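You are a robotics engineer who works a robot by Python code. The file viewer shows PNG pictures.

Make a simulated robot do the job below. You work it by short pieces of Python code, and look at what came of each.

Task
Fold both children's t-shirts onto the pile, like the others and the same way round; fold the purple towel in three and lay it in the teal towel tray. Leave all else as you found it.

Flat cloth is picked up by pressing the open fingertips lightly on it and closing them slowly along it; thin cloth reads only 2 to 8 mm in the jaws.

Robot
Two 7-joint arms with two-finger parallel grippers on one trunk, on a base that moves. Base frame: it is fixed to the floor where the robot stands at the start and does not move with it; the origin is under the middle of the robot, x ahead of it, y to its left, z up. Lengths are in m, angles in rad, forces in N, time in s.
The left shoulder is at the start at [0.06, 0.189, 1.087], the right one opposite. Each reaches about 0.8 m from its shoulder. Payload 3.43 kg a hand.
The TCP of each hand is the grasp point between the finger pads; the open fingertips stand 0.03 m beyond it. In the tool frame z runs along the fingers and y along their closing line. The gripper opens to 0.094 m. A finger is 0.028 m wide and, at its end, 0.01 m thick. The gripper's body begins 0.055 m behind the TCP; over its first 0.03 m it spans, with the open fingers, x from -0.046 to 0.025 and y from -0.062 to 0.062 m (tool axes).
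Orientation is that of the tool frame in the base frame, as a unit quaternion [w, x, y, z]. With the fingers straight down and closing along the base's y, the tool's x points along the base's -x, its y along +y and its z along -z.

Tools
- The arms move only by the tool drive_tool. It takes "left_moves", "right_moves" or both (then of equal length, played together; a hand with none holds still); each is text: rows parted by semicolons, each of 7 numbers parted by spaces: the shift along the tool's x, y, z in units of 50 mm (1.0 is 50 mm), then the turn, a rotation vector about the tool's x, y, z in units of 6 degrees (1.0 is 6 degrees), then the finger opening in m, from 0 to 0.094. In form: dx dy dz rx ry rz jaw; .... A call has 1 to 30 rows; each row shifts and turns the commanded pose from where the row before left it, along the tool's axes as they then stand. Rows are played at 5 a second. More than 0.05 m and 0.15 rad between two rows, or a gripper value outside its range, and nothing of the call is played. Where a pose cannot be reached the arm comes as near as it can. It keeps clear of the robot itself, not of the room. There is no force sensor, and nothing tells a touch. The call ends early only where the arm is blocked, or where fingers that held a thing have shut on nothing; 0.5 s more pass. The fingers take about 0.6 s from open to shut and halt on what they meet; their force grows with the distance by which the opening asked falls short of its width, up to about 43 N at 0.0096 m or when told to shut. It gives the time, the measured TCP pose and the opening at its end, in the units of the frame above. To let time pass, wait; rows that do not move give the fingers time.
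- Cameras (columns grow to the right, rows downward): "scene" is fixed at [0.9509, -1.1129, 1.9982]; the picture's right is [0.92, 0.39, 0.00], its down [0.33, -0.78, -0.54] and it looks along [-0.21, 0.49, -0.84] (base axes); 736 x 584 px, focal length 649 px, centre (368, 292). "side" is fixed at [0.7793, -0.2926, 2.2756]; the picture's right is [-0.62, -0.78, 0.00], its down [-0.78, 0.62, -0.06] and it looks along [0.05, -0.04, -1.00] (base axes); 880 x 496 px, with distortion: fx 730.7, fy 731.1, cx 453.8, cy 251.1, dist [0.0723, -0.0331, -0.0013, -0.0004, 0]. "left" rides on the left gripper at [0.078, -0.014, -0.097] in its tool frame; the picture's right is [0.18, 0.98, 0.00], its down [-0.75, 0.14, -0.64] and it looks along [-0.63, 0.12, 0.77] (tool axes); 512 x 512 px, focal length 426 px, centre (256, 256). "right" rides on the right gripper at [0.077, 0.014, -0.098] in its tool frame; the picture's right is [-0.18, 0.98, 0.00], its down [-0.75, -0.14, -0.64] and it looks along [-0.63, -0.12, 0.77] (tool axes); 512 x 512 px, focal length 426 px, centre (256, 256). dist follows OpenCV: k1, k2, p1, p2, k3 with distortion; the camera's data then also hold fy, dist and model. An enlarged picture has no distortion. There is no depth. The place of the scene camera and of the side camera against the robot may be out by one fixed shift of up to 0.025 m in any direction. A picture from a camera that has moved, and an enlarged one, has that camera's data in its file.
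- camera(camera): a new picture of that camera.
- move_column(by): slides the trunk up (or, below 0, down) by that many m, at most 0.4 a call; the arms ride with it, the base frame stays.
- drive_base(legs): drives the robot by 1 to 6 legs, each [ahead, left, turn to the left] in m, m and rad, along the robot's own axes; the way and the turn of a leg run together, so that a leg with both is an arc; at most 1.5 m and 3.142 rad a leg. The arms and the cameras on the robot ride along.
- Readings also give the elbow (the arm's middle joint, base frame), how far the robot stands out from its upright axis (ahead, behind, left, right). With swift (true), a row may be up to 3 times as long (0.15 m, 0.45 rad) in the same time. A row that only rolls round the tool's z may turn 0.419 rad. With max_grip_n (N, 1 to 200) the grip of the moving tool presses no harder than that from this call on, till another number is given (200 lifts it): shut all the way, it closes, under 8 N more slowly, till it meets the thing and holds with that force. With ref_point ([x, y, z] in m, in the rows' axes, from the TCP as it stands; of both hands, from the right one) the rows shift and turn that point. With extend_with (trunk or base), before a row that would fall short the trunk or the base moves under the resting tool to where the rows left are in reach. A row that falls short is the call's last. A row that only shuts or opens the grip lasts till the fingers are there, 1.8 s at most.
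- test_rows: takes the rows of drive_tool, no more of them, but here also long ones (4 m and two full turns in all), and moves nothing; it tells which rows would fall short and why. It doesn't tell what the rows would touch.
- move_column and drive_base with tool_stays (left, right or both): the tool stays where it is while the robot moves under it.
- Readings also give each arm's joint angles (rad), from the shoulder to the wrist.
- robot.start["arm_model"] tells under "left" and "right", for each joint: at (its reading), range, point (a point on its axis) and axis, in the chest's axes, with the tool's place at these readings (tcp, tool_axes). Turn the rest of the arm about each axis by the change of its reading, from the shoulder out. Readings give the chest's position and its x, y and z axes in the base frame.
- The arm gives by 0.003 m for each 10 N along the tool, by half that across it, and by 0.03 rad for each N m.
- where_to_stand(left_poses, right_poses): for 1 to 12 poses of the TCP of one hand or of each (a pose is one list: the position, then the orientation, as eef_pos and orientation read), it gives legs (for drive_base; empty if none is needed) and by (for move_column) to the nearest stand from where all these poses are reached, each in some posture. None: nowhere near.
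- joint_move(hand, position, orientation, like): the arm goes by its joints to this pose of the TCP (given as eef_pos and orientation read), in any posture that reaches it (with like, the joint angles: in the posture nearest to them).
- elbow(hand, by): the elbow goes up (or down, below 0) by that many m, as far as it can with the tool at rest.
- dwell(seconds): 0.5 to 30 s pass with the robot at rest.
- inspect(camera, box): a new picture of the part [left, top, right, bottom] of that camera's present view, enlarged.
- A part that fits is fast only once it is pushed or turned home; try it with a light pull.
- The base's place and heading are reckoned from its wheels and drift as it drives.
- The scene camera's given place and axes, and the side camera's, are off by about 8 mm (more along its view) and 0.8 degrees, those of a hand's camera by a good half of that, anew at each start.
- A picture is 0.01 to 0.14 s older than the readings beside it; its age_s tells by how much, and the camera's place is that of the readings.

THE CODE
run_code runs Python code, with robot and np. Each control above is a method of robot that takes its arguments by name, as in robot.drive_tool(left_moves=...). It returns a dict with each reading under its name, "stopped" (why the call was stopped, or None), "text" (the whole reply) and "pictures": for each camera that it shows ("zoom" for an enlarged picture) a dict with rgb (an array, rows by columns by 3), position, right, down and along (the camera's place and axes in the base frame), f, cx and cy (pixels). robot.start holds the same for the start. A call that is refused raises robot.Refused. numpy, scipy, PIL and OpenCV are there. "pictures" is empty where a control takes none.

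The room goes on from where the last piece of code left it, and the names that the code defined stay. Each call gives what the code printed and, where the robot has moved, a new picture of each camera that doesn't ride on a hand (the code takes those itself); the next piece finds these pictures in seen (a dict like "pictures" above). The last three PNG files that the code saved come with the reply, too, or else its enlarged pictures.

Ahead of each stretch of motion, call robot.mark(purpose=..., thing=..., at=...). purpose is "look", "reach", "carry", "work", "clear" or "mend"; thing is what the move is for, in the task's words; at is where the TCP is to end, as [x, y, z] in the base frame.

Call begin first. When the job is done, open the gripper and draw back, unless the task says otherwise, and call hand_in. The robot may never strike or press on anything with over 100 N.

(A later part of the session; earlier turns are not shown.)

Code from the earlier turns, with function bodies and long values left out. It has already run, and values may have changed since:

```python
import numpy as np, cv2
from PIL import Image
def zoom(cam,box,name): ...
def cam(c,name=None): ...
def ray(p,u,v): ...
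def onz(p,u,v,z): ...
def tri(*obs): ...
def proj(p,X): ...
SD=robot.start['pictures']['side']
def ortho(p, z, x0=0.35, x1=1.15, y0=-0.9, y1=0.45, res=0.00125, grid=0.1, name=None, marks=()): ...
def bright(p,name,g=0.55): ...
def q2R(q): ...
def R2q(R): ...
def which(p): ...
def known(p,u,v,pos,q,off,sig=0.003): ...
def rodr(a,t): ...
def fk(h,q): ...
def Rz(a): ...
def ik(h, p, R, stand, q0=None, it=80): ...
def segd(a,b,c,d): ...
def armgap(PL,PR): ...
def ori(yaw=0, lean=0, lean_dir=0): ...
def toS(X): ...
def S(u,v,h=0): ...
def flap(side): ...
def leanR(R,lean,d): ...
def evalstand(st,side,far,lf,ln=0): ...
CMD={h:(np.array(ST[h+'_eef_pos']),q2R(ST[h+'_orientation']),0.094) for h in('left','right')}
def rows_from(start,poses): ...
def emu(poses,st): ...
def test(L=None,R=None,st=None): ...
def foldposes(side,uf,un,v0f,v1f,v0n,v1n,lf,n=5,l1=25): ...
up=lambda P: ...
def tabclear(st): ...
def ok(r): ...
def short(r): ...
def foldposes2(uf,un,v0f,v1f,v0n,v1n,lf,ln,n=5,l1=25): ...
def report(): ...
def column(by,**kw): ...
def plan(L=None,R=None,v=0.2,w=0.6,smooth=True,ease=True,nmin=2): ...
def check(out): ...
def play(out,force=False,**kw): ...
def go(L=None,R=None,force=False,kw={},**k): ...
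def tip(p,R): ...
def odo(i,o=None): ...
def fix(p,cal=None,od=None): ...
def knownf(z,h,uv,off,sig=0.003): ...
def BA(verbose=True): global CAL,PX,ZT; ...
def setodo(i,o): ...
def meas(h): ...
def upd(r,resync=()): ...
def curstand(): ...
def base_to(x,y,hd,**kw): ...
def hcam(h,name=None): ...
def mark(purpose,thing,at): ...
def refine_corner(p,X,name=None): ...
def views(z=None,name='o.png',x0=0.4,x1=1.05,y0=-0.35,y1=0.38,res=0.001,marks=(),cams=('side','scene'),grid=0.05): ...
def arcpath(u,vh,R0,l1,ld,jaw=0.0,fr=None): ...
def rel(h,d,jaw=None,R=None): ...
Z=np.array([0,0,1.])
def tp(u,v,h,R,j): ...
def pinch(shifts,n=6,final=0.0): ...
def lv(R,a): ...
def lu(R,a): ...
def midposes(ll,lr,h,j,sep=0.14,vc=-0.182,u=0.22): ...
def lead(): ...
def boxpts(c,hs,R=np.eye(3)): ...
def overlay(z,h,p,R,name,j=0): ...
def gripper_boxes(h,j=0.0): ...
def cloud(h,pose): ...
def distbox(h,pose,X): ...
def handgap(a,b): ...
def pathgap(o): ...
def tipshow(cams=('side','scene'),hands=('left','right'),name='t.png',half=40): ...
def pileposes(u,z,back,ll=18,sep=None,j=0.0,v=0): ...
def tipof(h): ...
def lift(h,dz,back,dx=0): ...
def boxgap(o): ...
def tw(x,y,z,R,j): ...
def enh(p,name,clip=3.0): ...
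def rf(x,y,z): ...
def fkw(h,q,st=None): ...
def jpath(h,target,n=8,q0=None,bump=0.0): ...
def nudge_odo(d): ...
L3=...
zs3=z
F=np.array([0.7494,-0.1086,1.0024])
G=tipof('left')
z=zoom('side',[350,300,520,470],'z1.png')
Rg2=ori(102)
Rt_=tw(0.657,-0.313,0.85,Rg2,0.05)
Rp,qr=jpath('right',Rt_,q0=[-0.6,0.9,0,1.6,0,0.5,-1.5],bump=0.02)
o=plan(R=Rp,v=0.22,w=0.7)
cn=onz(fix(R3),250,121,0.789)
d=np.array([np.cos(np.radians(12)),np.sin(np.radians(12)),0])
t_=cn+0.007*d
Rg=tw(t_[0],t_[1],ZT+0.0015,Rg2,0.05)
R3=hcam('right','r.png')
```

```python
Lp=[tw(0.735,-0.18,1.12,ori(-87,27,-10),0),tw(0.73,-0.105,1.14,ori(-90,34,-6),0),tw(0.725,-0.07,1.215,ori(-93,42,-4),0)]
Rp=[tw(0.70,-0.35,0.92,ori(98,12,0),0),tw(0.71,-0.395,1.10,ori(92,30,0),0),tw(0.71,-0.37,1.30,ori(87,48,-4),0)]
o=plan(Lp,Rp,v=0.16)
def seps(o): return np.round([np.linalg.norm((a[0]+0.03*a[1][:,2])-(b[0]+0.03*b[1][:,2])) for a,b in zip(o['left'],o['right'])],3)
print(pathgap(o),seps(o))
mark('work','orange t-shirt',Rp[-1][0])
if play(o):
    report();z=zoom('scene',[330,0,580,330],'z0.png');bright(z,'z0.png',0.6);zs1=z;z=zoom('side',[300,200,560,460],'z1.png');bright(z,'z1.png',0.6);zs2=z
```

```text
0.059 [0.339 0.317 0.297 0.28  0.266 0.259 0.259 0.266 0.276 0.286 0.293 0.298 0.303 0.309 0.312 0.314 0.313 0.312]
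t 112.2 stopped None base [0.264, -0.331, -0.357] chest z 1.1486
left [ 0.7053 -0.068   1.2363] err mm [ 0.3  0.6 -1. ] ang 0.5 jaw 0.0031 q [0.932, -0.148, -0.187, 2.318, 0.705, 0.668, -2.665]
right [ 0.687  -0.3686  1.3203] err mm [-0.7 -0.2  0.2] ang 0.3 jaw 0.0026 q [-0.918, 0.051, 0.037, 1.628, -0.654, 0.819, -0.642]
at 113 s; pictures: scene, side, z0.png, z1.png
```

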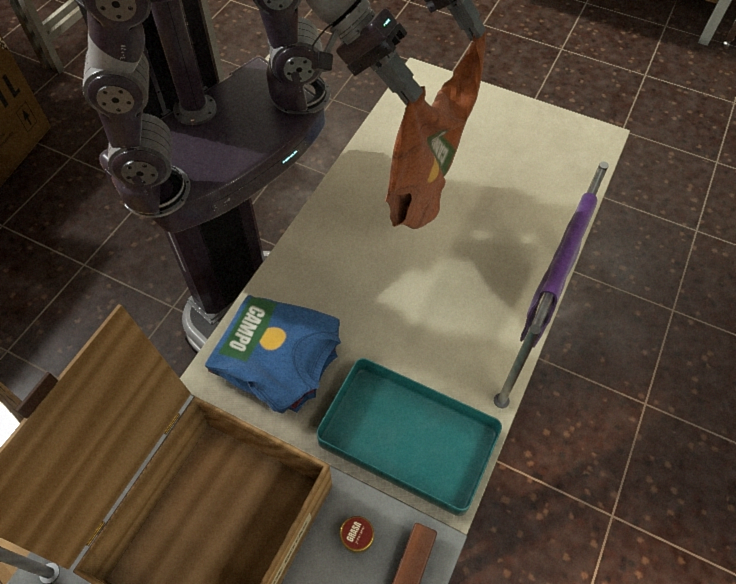

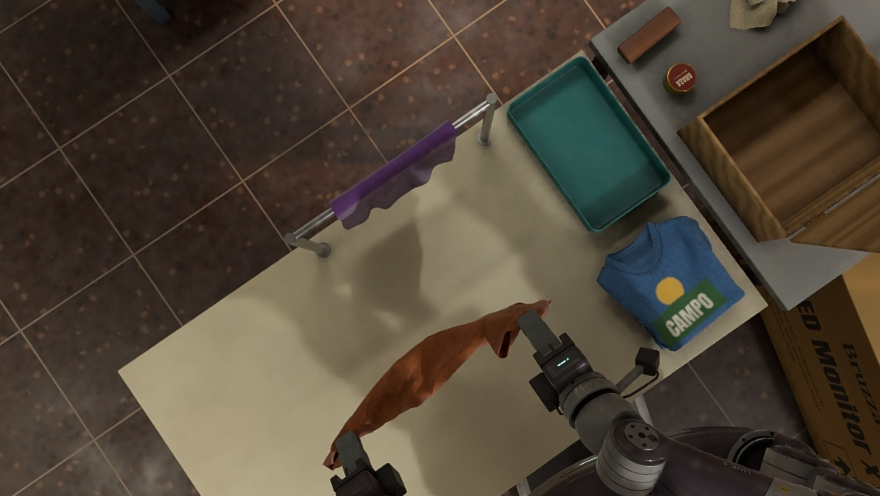

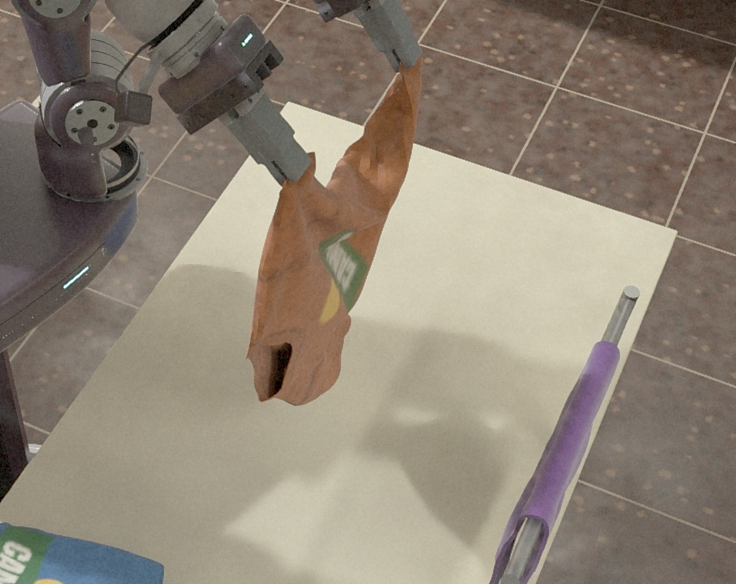

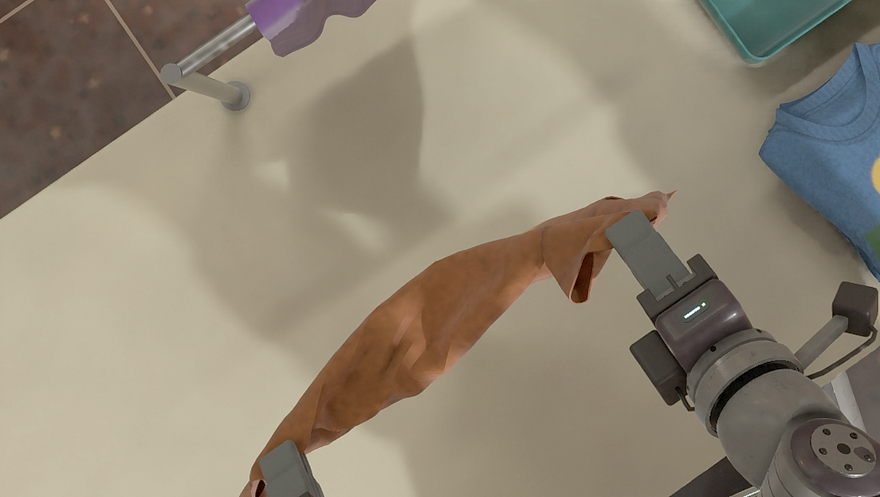

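```python
def vortho(p,P0_,e1,a0,a1,z0,z1,res=0.001,name=None):
    As=np.arange(a0,a1,res);zs=np.arange(z1,z0,-res);Zz,A=np.meshgrid(zs,As,indexing='ij')
    P=np.array(P0_)+A[...,None]*np.array(e1)+Zz[...,None]*Z;uv=proj(fix(p),P).astype(np.float32)
    im=cv2.remap((255*(p['rgb']/255.)**0.6).astype(np.uint8),uv[...,0],uv[...,1],cv2.INTER_CUBIC)
    for g in np.arange(np.ceil(z0*10)/10,z1,0.1):r=int((z1-g)/res);cv2.line(im,(0,r),(12,r),(0,255,255),1);cv2.putText(im,f'{g:.1f}',(14,r+4),0,0.4,(0,255,255),1)
    for g in np.arange(np.ceil(a0*10)/10,a1,0.1):c=int((g-a0)/res);cv2.line(im,(c,0),(c,12),(0,255,255),1);cv2.putText(im,f'{g:.1f}',(c+2,22),0,0.4,(0,255,255),1)
    if name:Image.fromarray(im).save(name)
    return im
z=zoom('scene',[365,20,505,245],'z0.png');enh(z,'z0.png',1.5);zs3=z
vortho(z,[0.72,0,0],[0,1,0],-0.6,0.15,0.75,1.35,name='z1.png')
L3=hcam('left');R3=hcam('right');Image.fromarray((255*(np.hstack([L3['rgb'],R3['rgb']])/255.)**0.7).astype(np.uint8)).save('lr.png')
```

```text
at 113 s; pictures: z0.png, z1.png, lr.png
```

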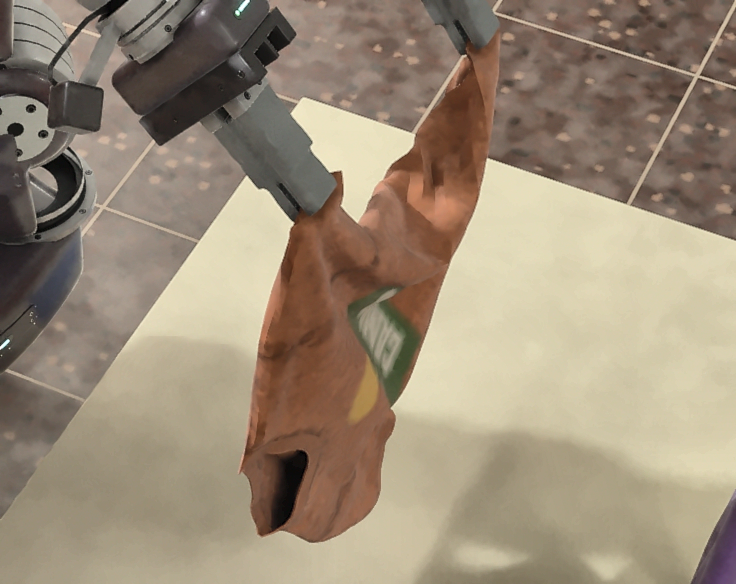

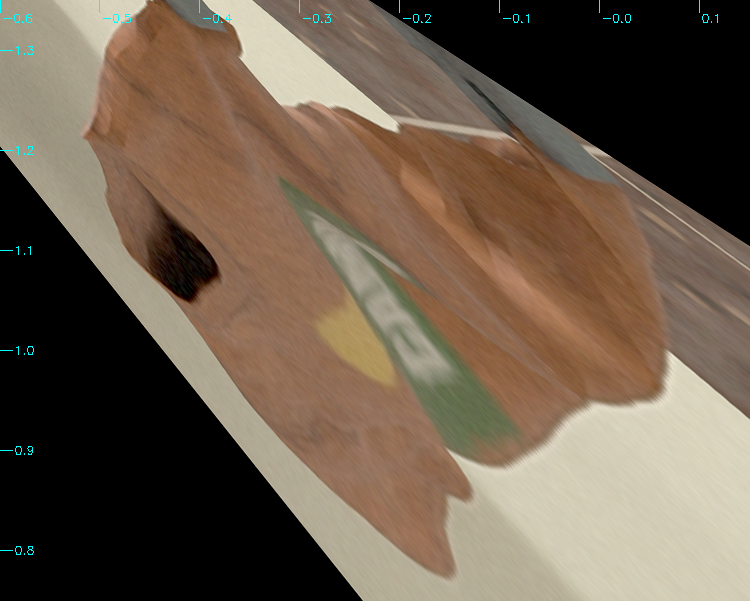

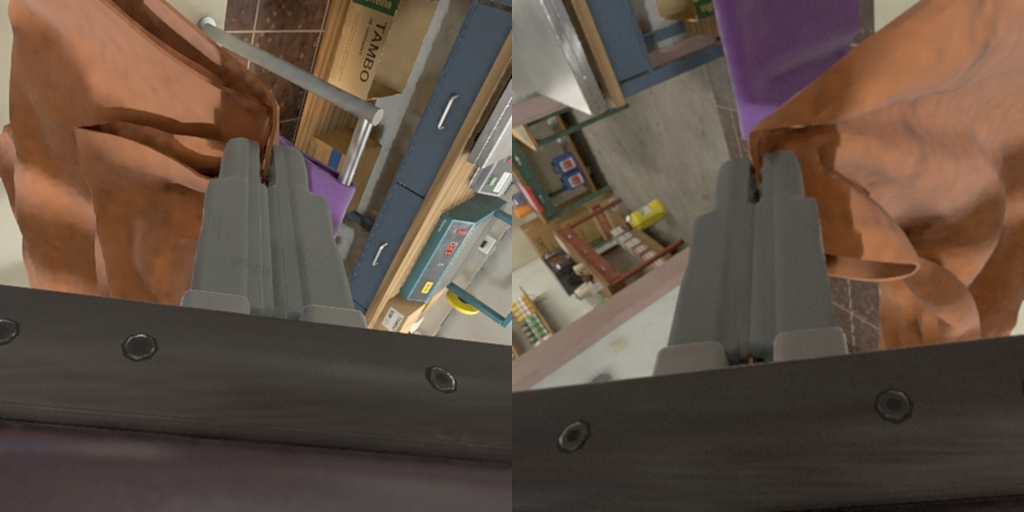

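```python
TD=-3.4;TU=np.array([np.cos(np.radians(TD)),np.sin(np.radians(TD)),0]);TV=np.array([-TU[1],TU[0],0])
def T(a,b,z): return a*TU+b*TV+z*Z       # table frame: front edge a=0.430, left edge b=0.372
def toT(X): return np.array([X@TU,X@TV])
def hl(a,b,z,lean,j=0.0):R=ori(TD-90,lean,TD);return (tip(T(a,b,z),R),R,j)
def hr(a,b,z,lean,j=0.0):R=ori(TD+90,lean,TD);return (tip(T(a,b,z),R),R,j)
bl,br=0.205,-0.11
LAYL=[hl(0.46,bl,1.175,36),hl(0.47,bl,1.12,34),hl(0.60,bl,1.02,36),hl(0.74,bl,0.90,38),hl(0.82,bl,0.83,38),hl(0.825,bl,0.805,35),hl(0.825,bl,0.803,35)]
LAYR=[hr(0.46,br,1.32,45),hr(0.47,br,1.265,42),hr(0.62,br,1.16,40),hr(0.78,br,1.03,40),hr(0.84,br,0.955,40),hr(0.76,br,0.89,36),hr(0.69,br,0.81,32)]
for s in[(0.10,0.02,TD),(0.14,0.02,TD),(0.18,0.02,TD)]:
  for cz in(1.149,1.22):
    s4=(s[0],s[1],np.radians(s[2]),cz)
    mid=lambda h,P:(0.5*(CMD[h][0]+P[0]),P[1],0)
    eL=emu(LAYL,s4);eR=emu(LAYR,s4)
    print(s4,np.round(tabclear(s4),2),short(test([mid('left',eL[0])]+eL,[mid('right',eR[0])]+eR)))
```

```text
(0.1, 0.02, np.float64(-0.059341194567807204), 1.149) [0.09 0.39] r 1 joint 6 at its end (1 is at the shoulder
(0.1, 0.02, np.float64(-0.059341194567807204), 1.22) [0.09 0.39] l 2, 3, 6 joint 2, 4 at its end (1 is at the shoulder
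(0.14, 0.02, np.float64(-0.059341194567807204), 1.149) [0.05 0.35] l 2, 3, 4 joint 2, 4 at its end (1 is at the shoulder | r 1, 2, 3 joint 6 at its end (1 is at the shoulder
(0.14, 0.02, np.float64(-0.059341194567807204), 1.22) [0.05 0.35] l 2, 3, 4, 5 joint 2, 4 at its end (1 is at the shoulder | r 2, 3, 4 joint 2, 3, 4 at its end (1 is at the shoulder
(0.18, 0.02, np.float64(-0.059341194567807204), 1.149) [0.02 0.31] l 2, 3, 4, 5 joint 2, 4 at its end (1 is at the shoulder | r 1, 2, 3, 4 joint 6 at its end (1 is at the shoulder
(0.18, 0.02, np.float64(-0.059341194567807204), 1.22) [0.02 0.31] l 1, 2, 3, 4, 5, 6 joint 2, 4 at its end (1 is at the shoulder | r 2, 3, 4 joint 2, 3, 6 at its end (1 is at the shoulder
at 113 s; pictures: scene, side
```

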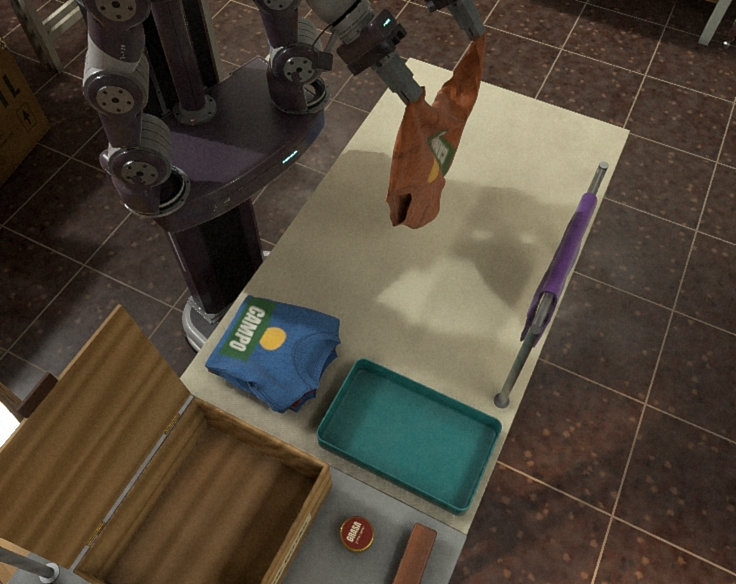

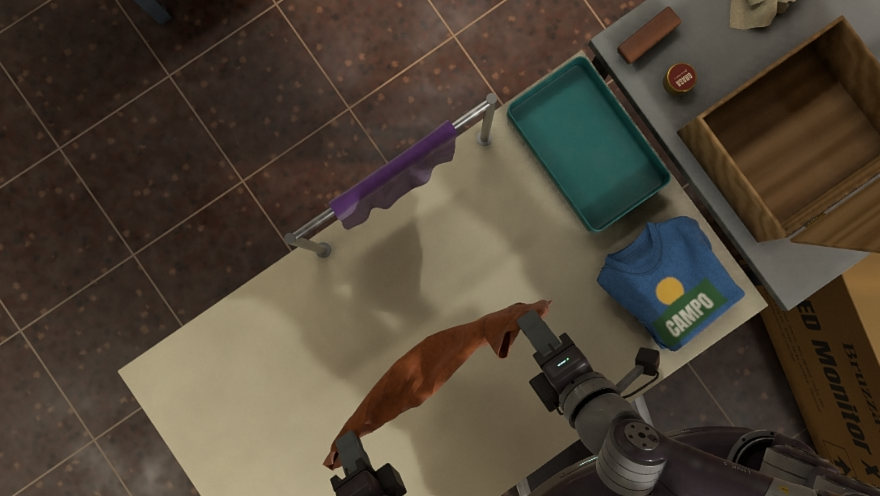

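```python
mark('work','orange t-shirt',LAYR[-1][0])
r=base_to(0.10,0.01,TD,tool_stays='both');report()
Lp=[hl(0.6,0.10,1.185,40),hl(0.47,bl,1.18,36)];Rp=[hr(0.6,-0.213,1.32,48),hr(0.47,br,1.325,47)]
o=plan(Lp,Rp,v=0.16);print(pathgap(o),seps(o))
if play(o):
    report();z=zoom('scene',[230,0,480,250],'z0.png');bright(z,'z0.png',0.6);zs1=z
    L3=hcam('left');R3=hcam('right');Image.fromarray((255*(np.hstack([L3['rgb'],R3['rgb']])/255.)**0.7).astype(np.uint8)).save('lr.png')
```

```text
t 120.9 stopped None base [0.1023, 0.0122, -0.08] chest z 1.1487
left [ 0.7079 -0.0755  1.2367] err mm [0. 0. 0.] ang 0.0 jaw 0.0031 q [-0.511, 0.651, -0.202, 1.297, -0.471, 0.782, -0.82]
right [ 0.6892 -0.375   1.3195] err mm [0. 0. 0.] ang 0.0 jaw 0.0026 q [0.37, 0.391, -0.019, 1.225, 0.386, 0.775, -2.117]
0.206 [0.315 0.321 0.326 0.331 0.335 0.339 0.341 0.343 0.345 0.346 0.347 0.347 0.347]
t 124.9 stopped None base [0.1024, 0.0121, -0.08] chest z 1.1487
left [0.4635 0.1806 1.2042] err mm [-0.2  2.8 -0.1] ang 0.3 jaw 0.0031 q [0.045, -0.33, -0.127, 2.478, 0.056, 0.492, -1.649]
right [ 0.4401 -0.1341  1.3447] err mm [-0.6  2.2 -0.8] ang 0.3 jaw 0.0026 q [-0.478, -0.33, -0.311, 2.203, -0.459, 0.869, -0.929]
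at 126 s; pictures: scene, side, z0.png, lr.png
```

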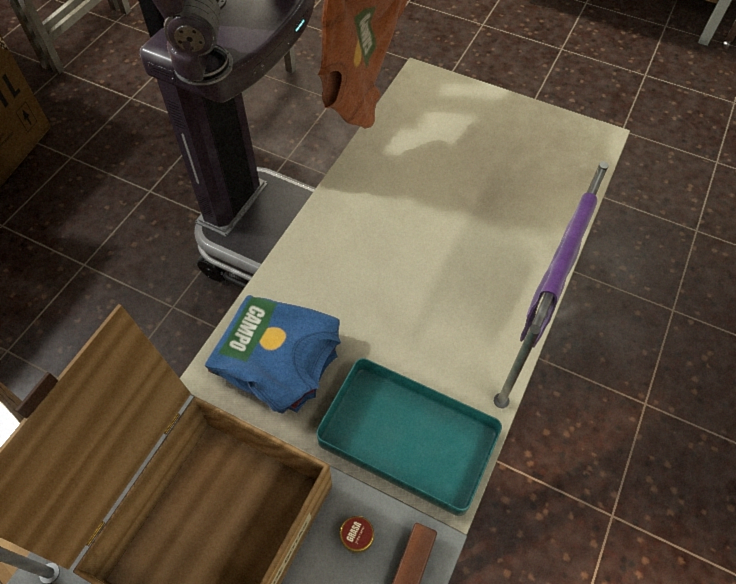

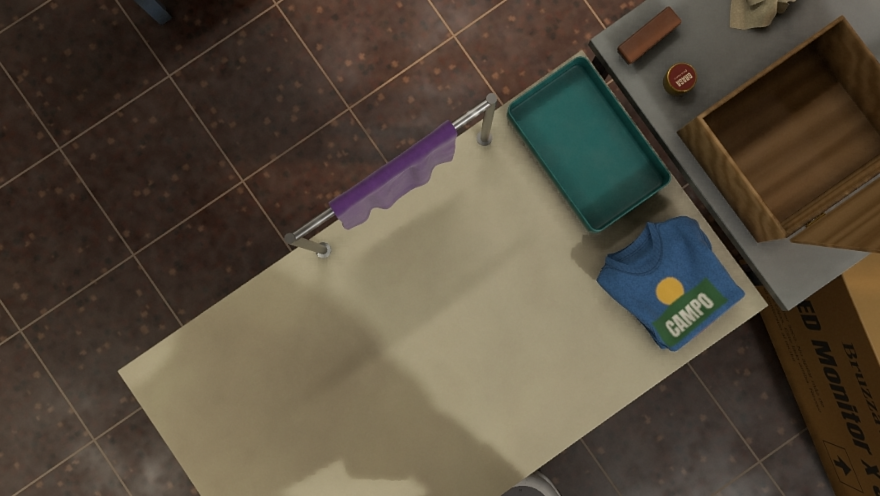

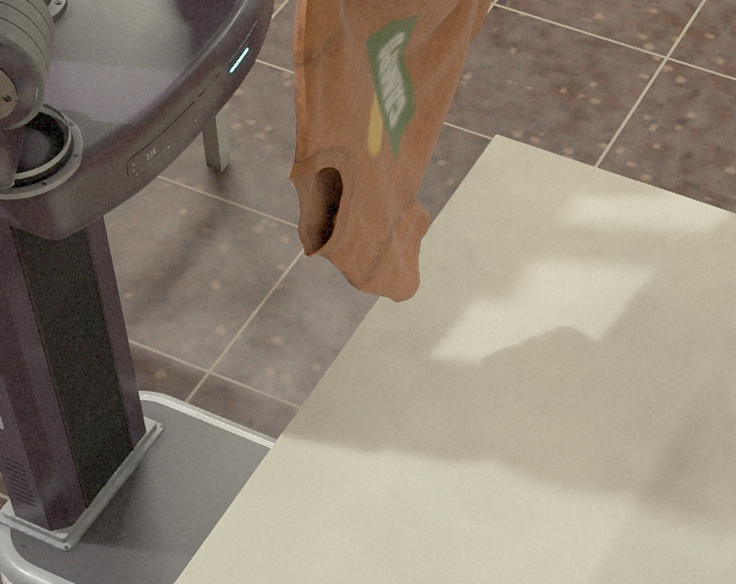

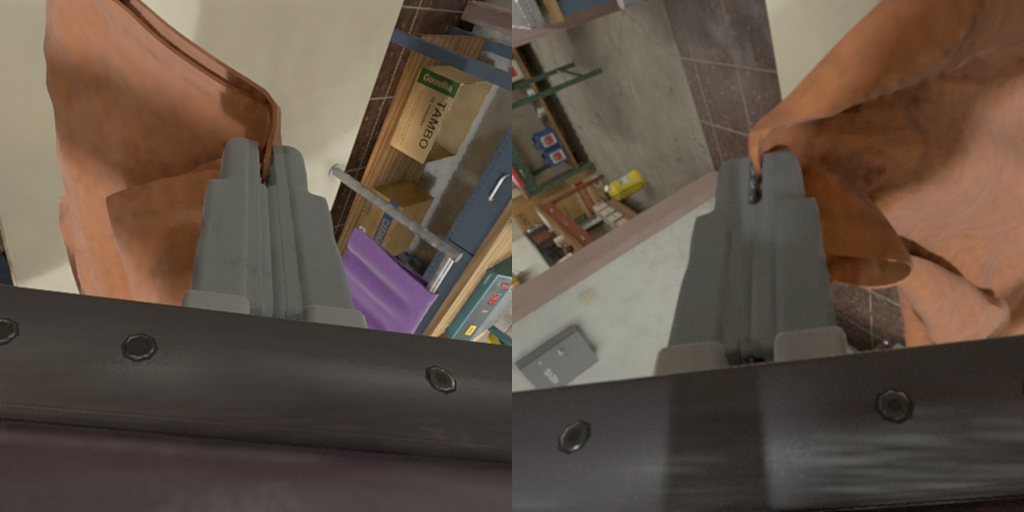

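```python
Lp=[hl(0.475,bl,1.135,35),hl(0.52,bl,1.085,34),hl(0.62,bl,1.01,34),hl(0.73,bl,0.915,34)]
Rp=[hr(0.475,br,1.28,44),hr(0.52,br,1.23,42),hr(0.62,br,1.155,40),hr(0.73,br,1.06,38)]
o=plan(Lp,Rp,v=0.14);print(pathgap(o))
if play(o):
    report();z=zoom('scene',[310,20,560,250],'z0.png');bright(z,'z0.png',0.6);zs1=z;P=views(y0=-0.35,y1=0.38,x0=0.38,x1=1.0)
    L3=hcam('left');R3=hcam('right');Image.fromarray((255*(np.hstack([L3['rgb'],R3['rgb']])/255.)**0.7).astype(np.uint8)).save('lr.png')
```

```text
0.228
t 131.3 stopped None base [0.1024, 0.0121, -0.08] chest z 1.1486
left [0.7251 0.1647 0.9402] err mm [1.  2.3 0.3] ang 0.3 jaw 0.0031 q [0.019, 0.567, 0.623, 1.319, 0.38, 0.033, -1.963]
right [ 0.7039 -0.15    1.0835] err mm [ 0.1  2.  -0.1] ang 0.1 jaw 0.0026 q [-0.166, 0.579, -0.026, 1.74, -0.494, 0.213, -0.962]
at 132 s; pictures: scene, side, z0.png, o.png, lr.png
```

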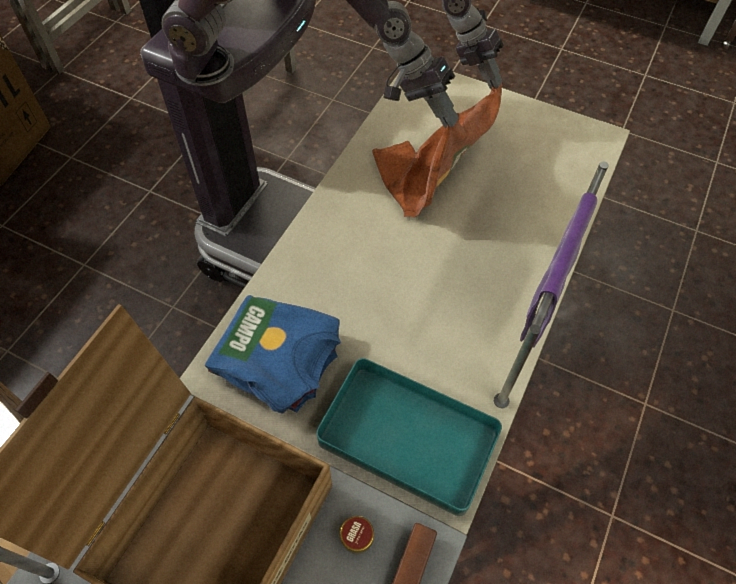

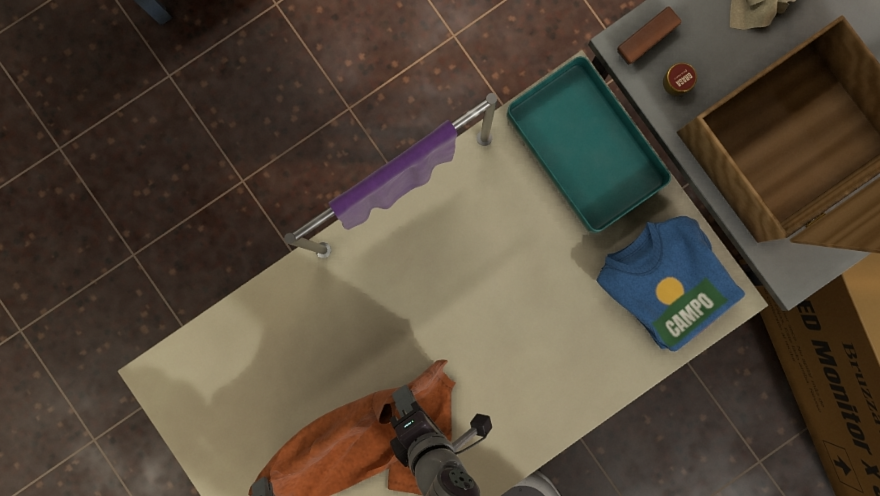

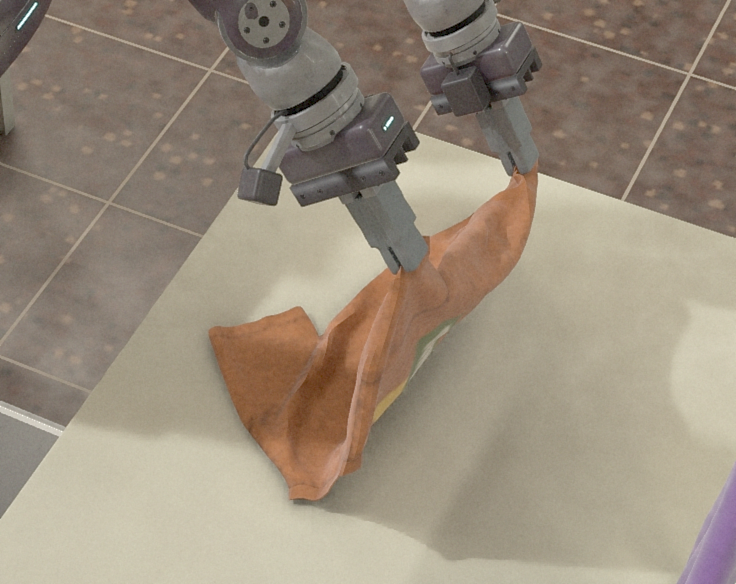

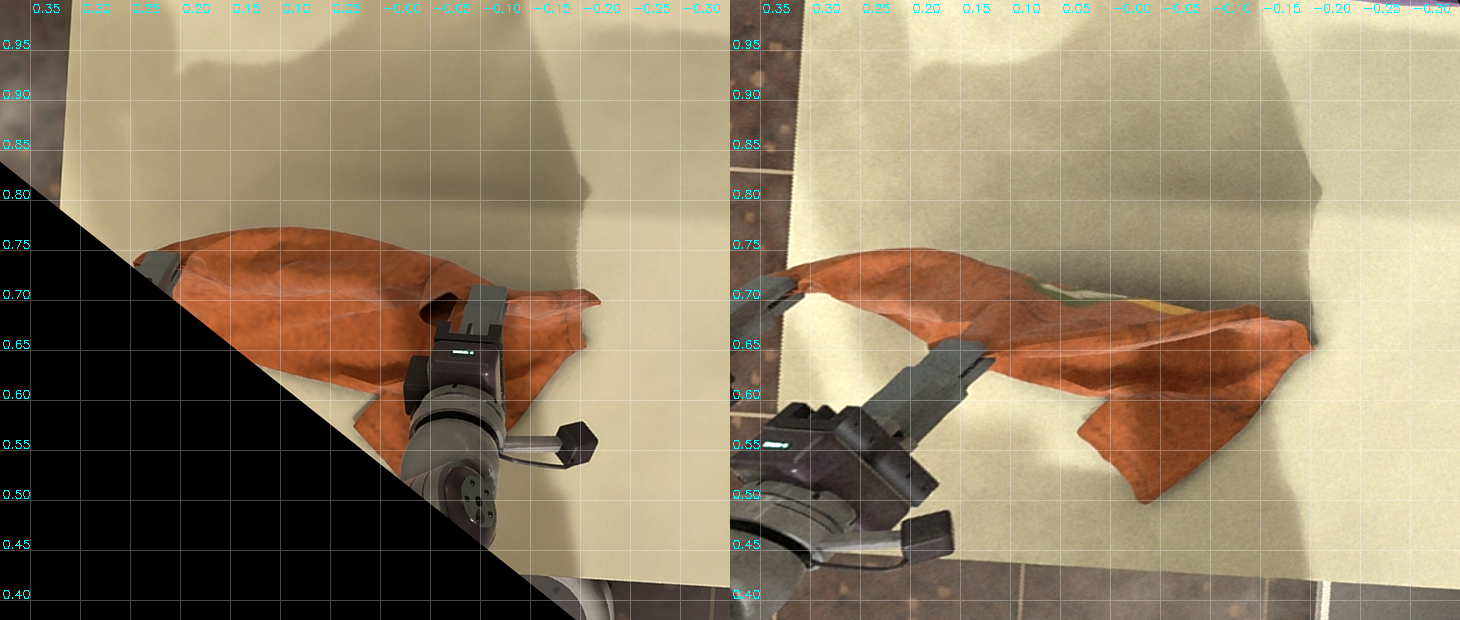

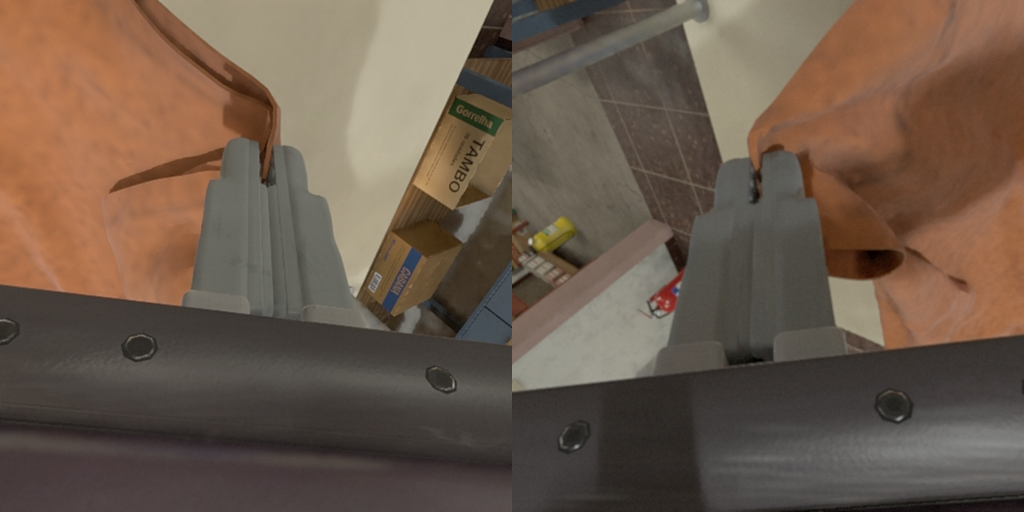

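```python
c=curstand();r=base_to(c[0]+0.12,c[1]-0.035,np.degrees(c[2]));report();print(tabclear(curstand()))
z=zoom('scene',[350,30,600,250],'z0.png');bright(z,'z0.png',0.6);zs1=z;P=views(y0=-0.35,y1=0.38,x0=0.42,x1=1.04)
L3=hcam('left');R3=hcam('right');Image.fromarray((255*(np.hstack([L3['rgb'],R3['rgb']])/255.)**0.7).astype(np.uint8)).save('lr.png')
```

```text
t 133.7 stopped None base [0.2235, -0.0196, -0.076] chest z 1.1486
left [0.8444 0.1308 0.9401] err mm [0. 0. 0.] ang 0.0 jaw 0.0031 q [0.019, 0.565, 0.625, 1.321, 0.38, 0.033, -1.963]
right [ 0.8233 -0.1837  1.0837] err mm [0. 0. 0.] ang 0.0 jaw 0.0026 q [-0.166, 0.578, -0.026, 1.74, -0.496, 0.211, -0.958]
(np.float64(0.06213948163085161), np.float64(0.26551151867406253))
at 135 s; pictures: scene, side, z0.png, o.png, lr.png
```

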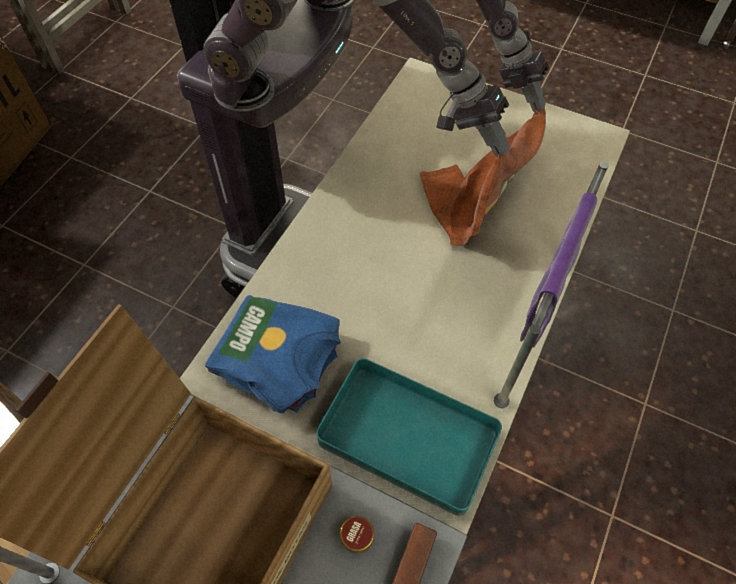

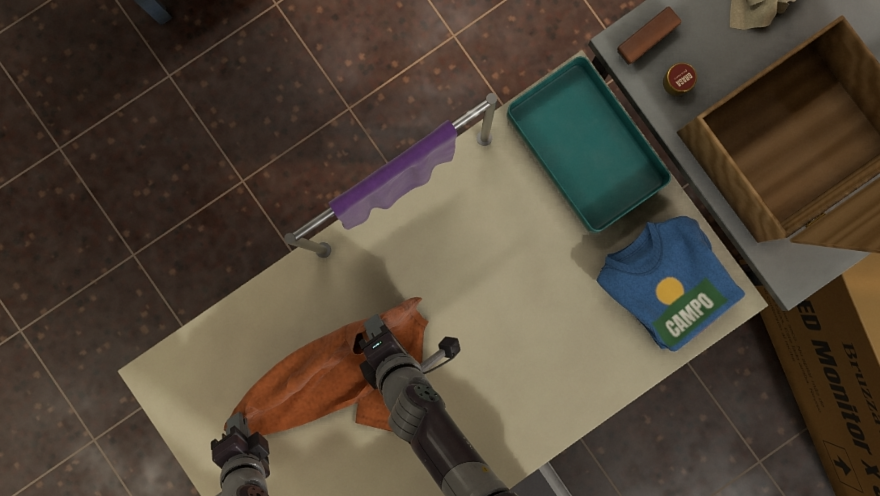

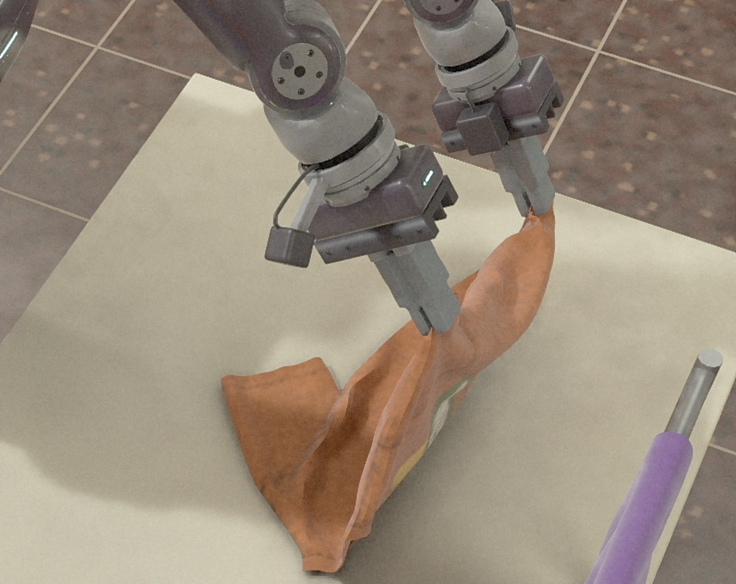

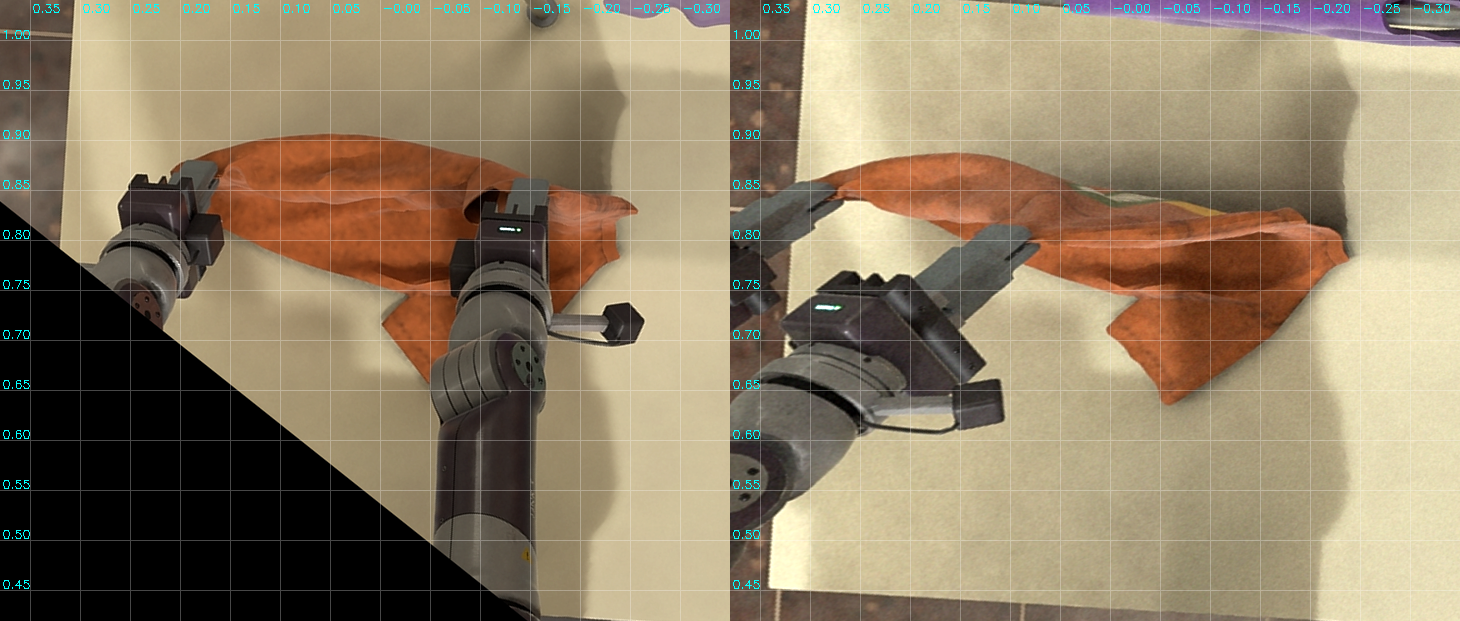

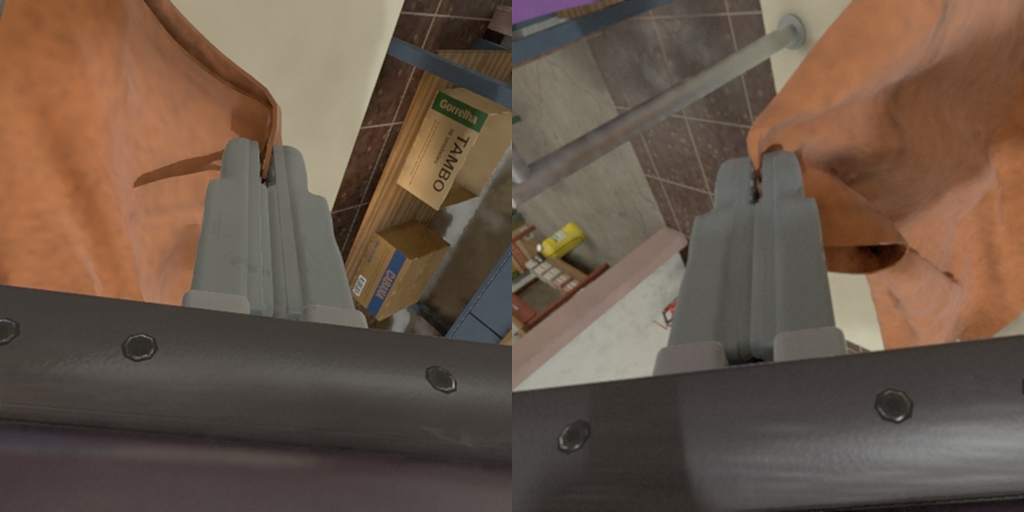

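```python
print(toT(tipof('left')),toT(tipof('right')))
bl,br=0.17,-0.12
for a0,ll,lr in((0.52,18,34),(0.53,20,36),(0.54,22,38),(0.56,24,40)):
    Lp=[hl(0.72,0.178,1.02,28),hl(a0,bl,1.11,ll)];Rp=[hr(0.72,-0.13,1.18,38),hr(a0,br,1.30,lr)]
    Lp2=[hl(a0,bl,1.08,ll),hl(a0+0.03,bl,1.045,ll),hl(a0+0.17,bl,0.915,22),hl(a0+0.28,bl,0.83,22)]
    Rp2=[hr(a0,br,1.27,lr),hr(a0+0.03,br,1.235,lr),hr(a0+0.17,br,1.105,33),hr(a0+0.28,br-0.005,1.01,30)]
    r=check(plan(Lp+Lp2,Rp+Rp2,v=0.16));print(a0,short(r))
    if ok(r):break
if ok(r):
    mark('mend','orange t-shirt',Rp[-1][0])
    o=plan(Lp,Rp,v=0.16);print(seps(o))
    if play(o):
        report();z=zoom('scene',[270,0,520,250],'z0.png');bright(z,'z0.png',0.6);zs1=z;vortho(z,T(a0,0,0),TV,-0.35,0.35,0.75,1.3,name='z1.png')
```

```text
[0.852  0.1805] [ 0.8513 -0.1346]
0.52 l 13 joint 2, 4 at its end (1 is at the shoulder | r 11, 12, 13 joint 2, 6 at its end (1 is at the shoulder
0.53 l 13 joint 2, 4 at its end (1 is at the shoulder | r 11, 12, 13 joint 2, 6 at its end (1 is at the shoulder
0.54 r 12, 13 joint 2, 6 at its end (1 is at the shoulder
0.56 r 12 joint 2, 6 at its end (1 is at the shoulder
at 135 s; pictures: scene, side
```

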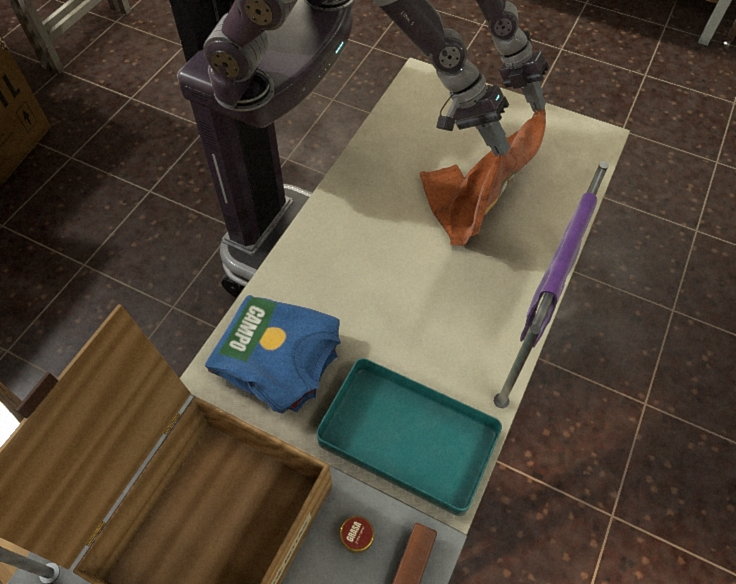

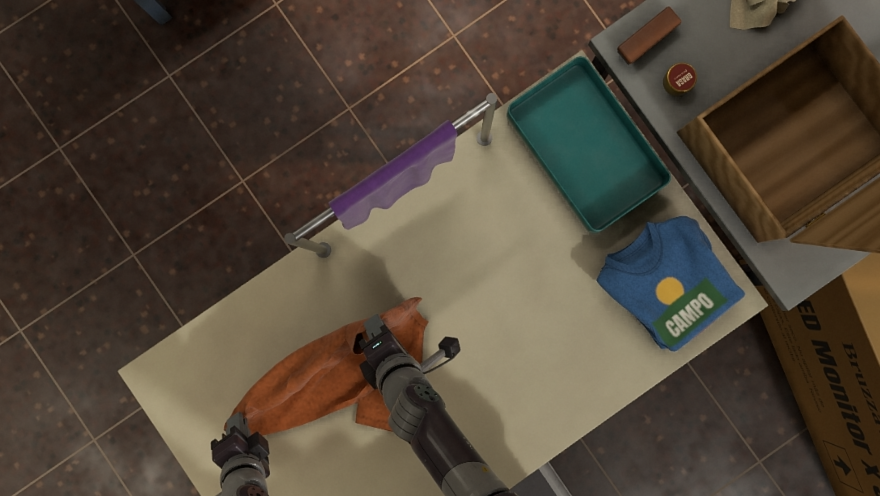

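```python
Lp=[hl(0.74,0.178,1.02,30),hl(0.585,bl,1.11,28)];Rp=[hr(0.74,-0.13,1.18,40),hr(0.585,br,1.30,45)]
mark('mend','orange t-shirt',T(0.50,br,1.32))
o=plan(Lp,Rp,v=0.16);print(seps(o))
if play(o):
    c=curstand();r=base_to(c[0]-0.065*TU[0],c[1]-0.065*TU[1],np.degrees(c[2]))
    report();z=zoom('scene',[270,0,520,250],'z0.png');bright(z,'z0.png',0.6);zs1=z;vortho(z,T(0.52,0,0),TV,-0.35,0.35,0.75,1.3,name='z1.png')
    L3=hcam('left');R3=hcam('right');Image.fromarray((255*(np.hstack([L3['rgb'],R3['rgb']])/255.)**0.7).astype(np.uint8)).save('lr.png')
```

```text
[0.347 0.347 0.347 0.347 0.347 0.347 0.347 0.347 0.347 0.347 0.347 0.347 0.347]
t 141.2 stopped None base [0.1584, -0.0178, -0.065] chest z 1.1516
left [0.5144 0.1401 1.1359] err mm [0. 0. 0.] ang 0.0 jaw 0.0031 q [-0.019, -0.321, 0.173, 2.423, -0.03, 0.377, -1.518]
right [ 0.4912 -0.1486  1.3209] err mm [0. 0. 0.] ang 0.0 jaw 0.0026 q [-0.55, -0.328, -0.276, 2.251, -0.506, 0.852, -0.813]
at 143 s; pictures: scene, side, z0.png, z1.png, lr.png
```

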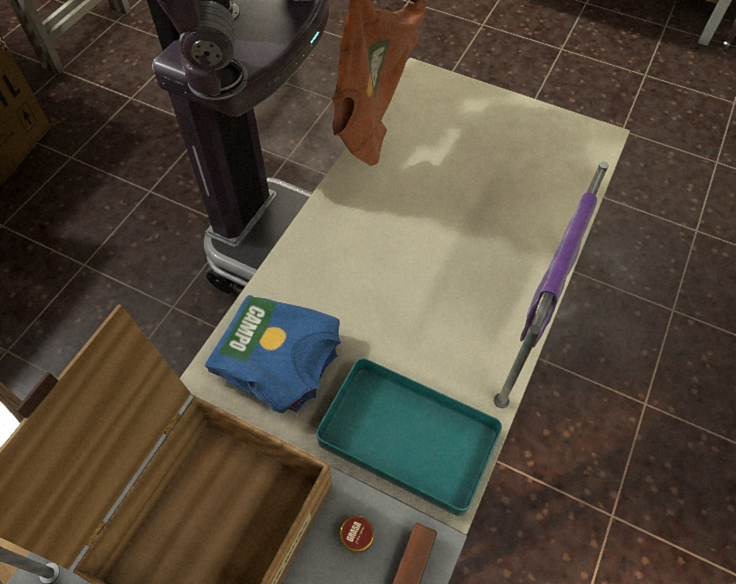

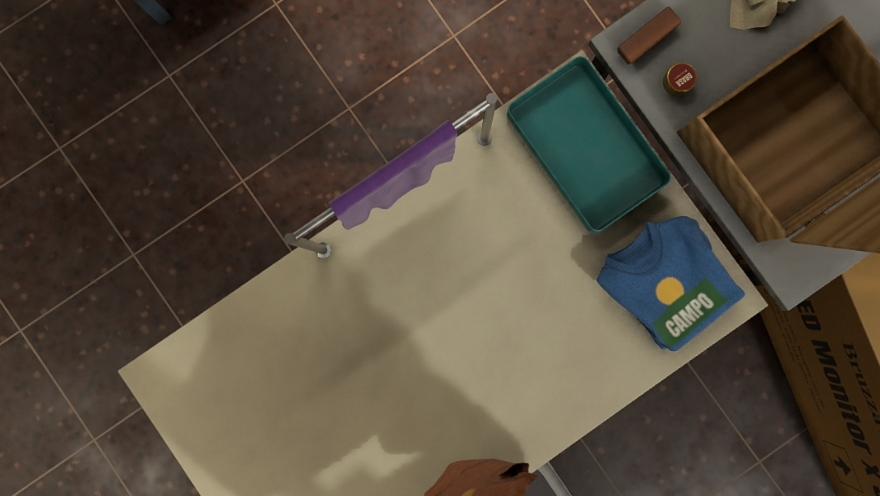

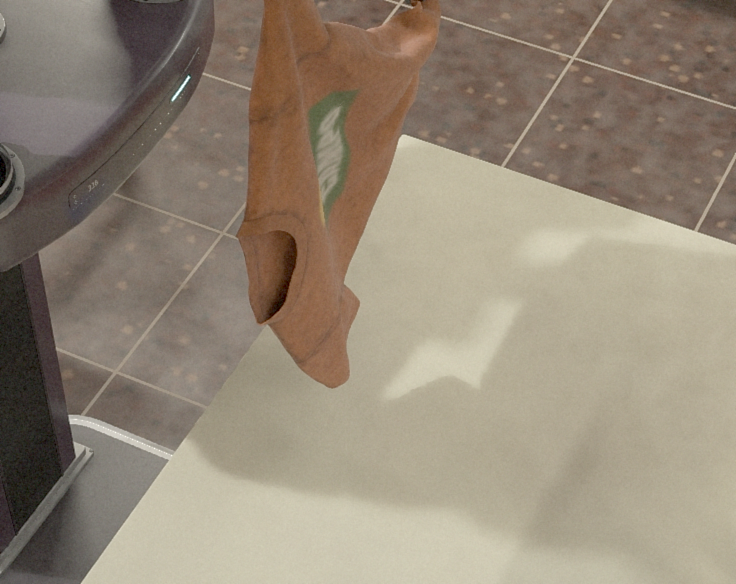

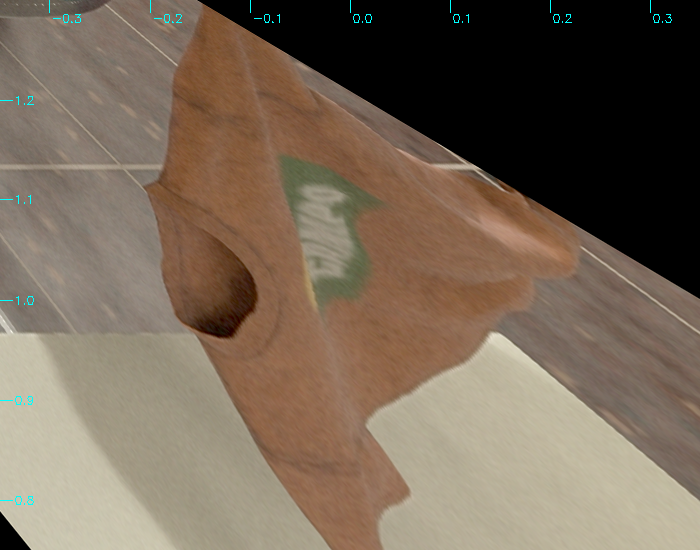

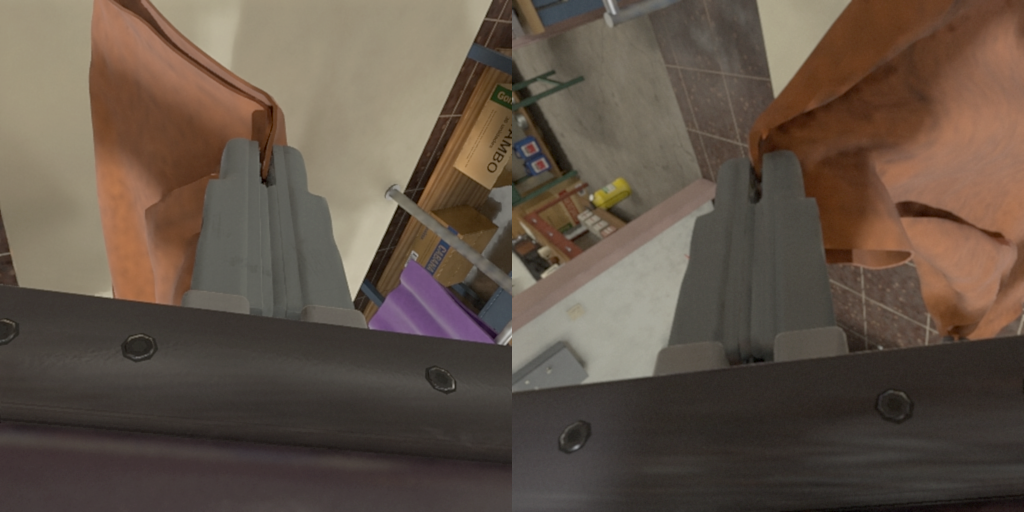

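```python
a0=0.515
Lp=[hl(a0+0.005,bl,1.08,26),hl(a0+0.035,bl,1.04,26),hl(a0+0.16,bl,0.92,27),hl(a0+0.255,bl,0.835,27)]
Rp=[hr(a0+0.005,br,1.27,43),hr(a0+0.035,br,1.23,42),hr(a0+0.16,br,1.11,38),hr(a0+0.26,br-0.003,1.018,35)]
mark('work','orange t-shirt',T(0.70,-0.14,0.84))
o=plan(Lp,Rp,v=0.13);print(seps(o))
if play(o):
    report();z=zoom('scene',[350,30,600,250],'z0.png');bright(z,'z0.png',0.6);zs1=z;P=views(y0=-0.35,y1=0.38,x0=0.42,x1=1.04)
    L3=hcam('left');R3=hcam('right');Image.fromarray((255*(np.hstack([L3['rgb'],R3['rgb']])/255.)**0.7).astype(np.uint8)).save('lr.png')
```

```text
[0.347 0.347 0.347 0.347 0.347 0.347 0.347 0.347 0.347 0.347 0.347 0.346 0.346 0.346 0.346 0.345]
t 148.0 stopped None base [0.1586, -0.0178, -0.065] chest z 1.1528
left [0.7656 0.1241 0.8623] err mm [ 0.4 -0.7  0.6] ang 0.3 jaw 0.0031 q [-0.009, 0.723, 0.738, 1.108, -0.033, 0.103, -1.531]
right [ 0.7499 -0.1682  1.042 ] err mm [ 0.8 -0.5 -0.6] ang 0.3 jaw 0.0026 q [-0.188, 0.674, -0.059, 1.784, -0.628, 0.173, -0.799]
at 148 s; pictures: scene, side, z0.png, o.png, lr.png
```

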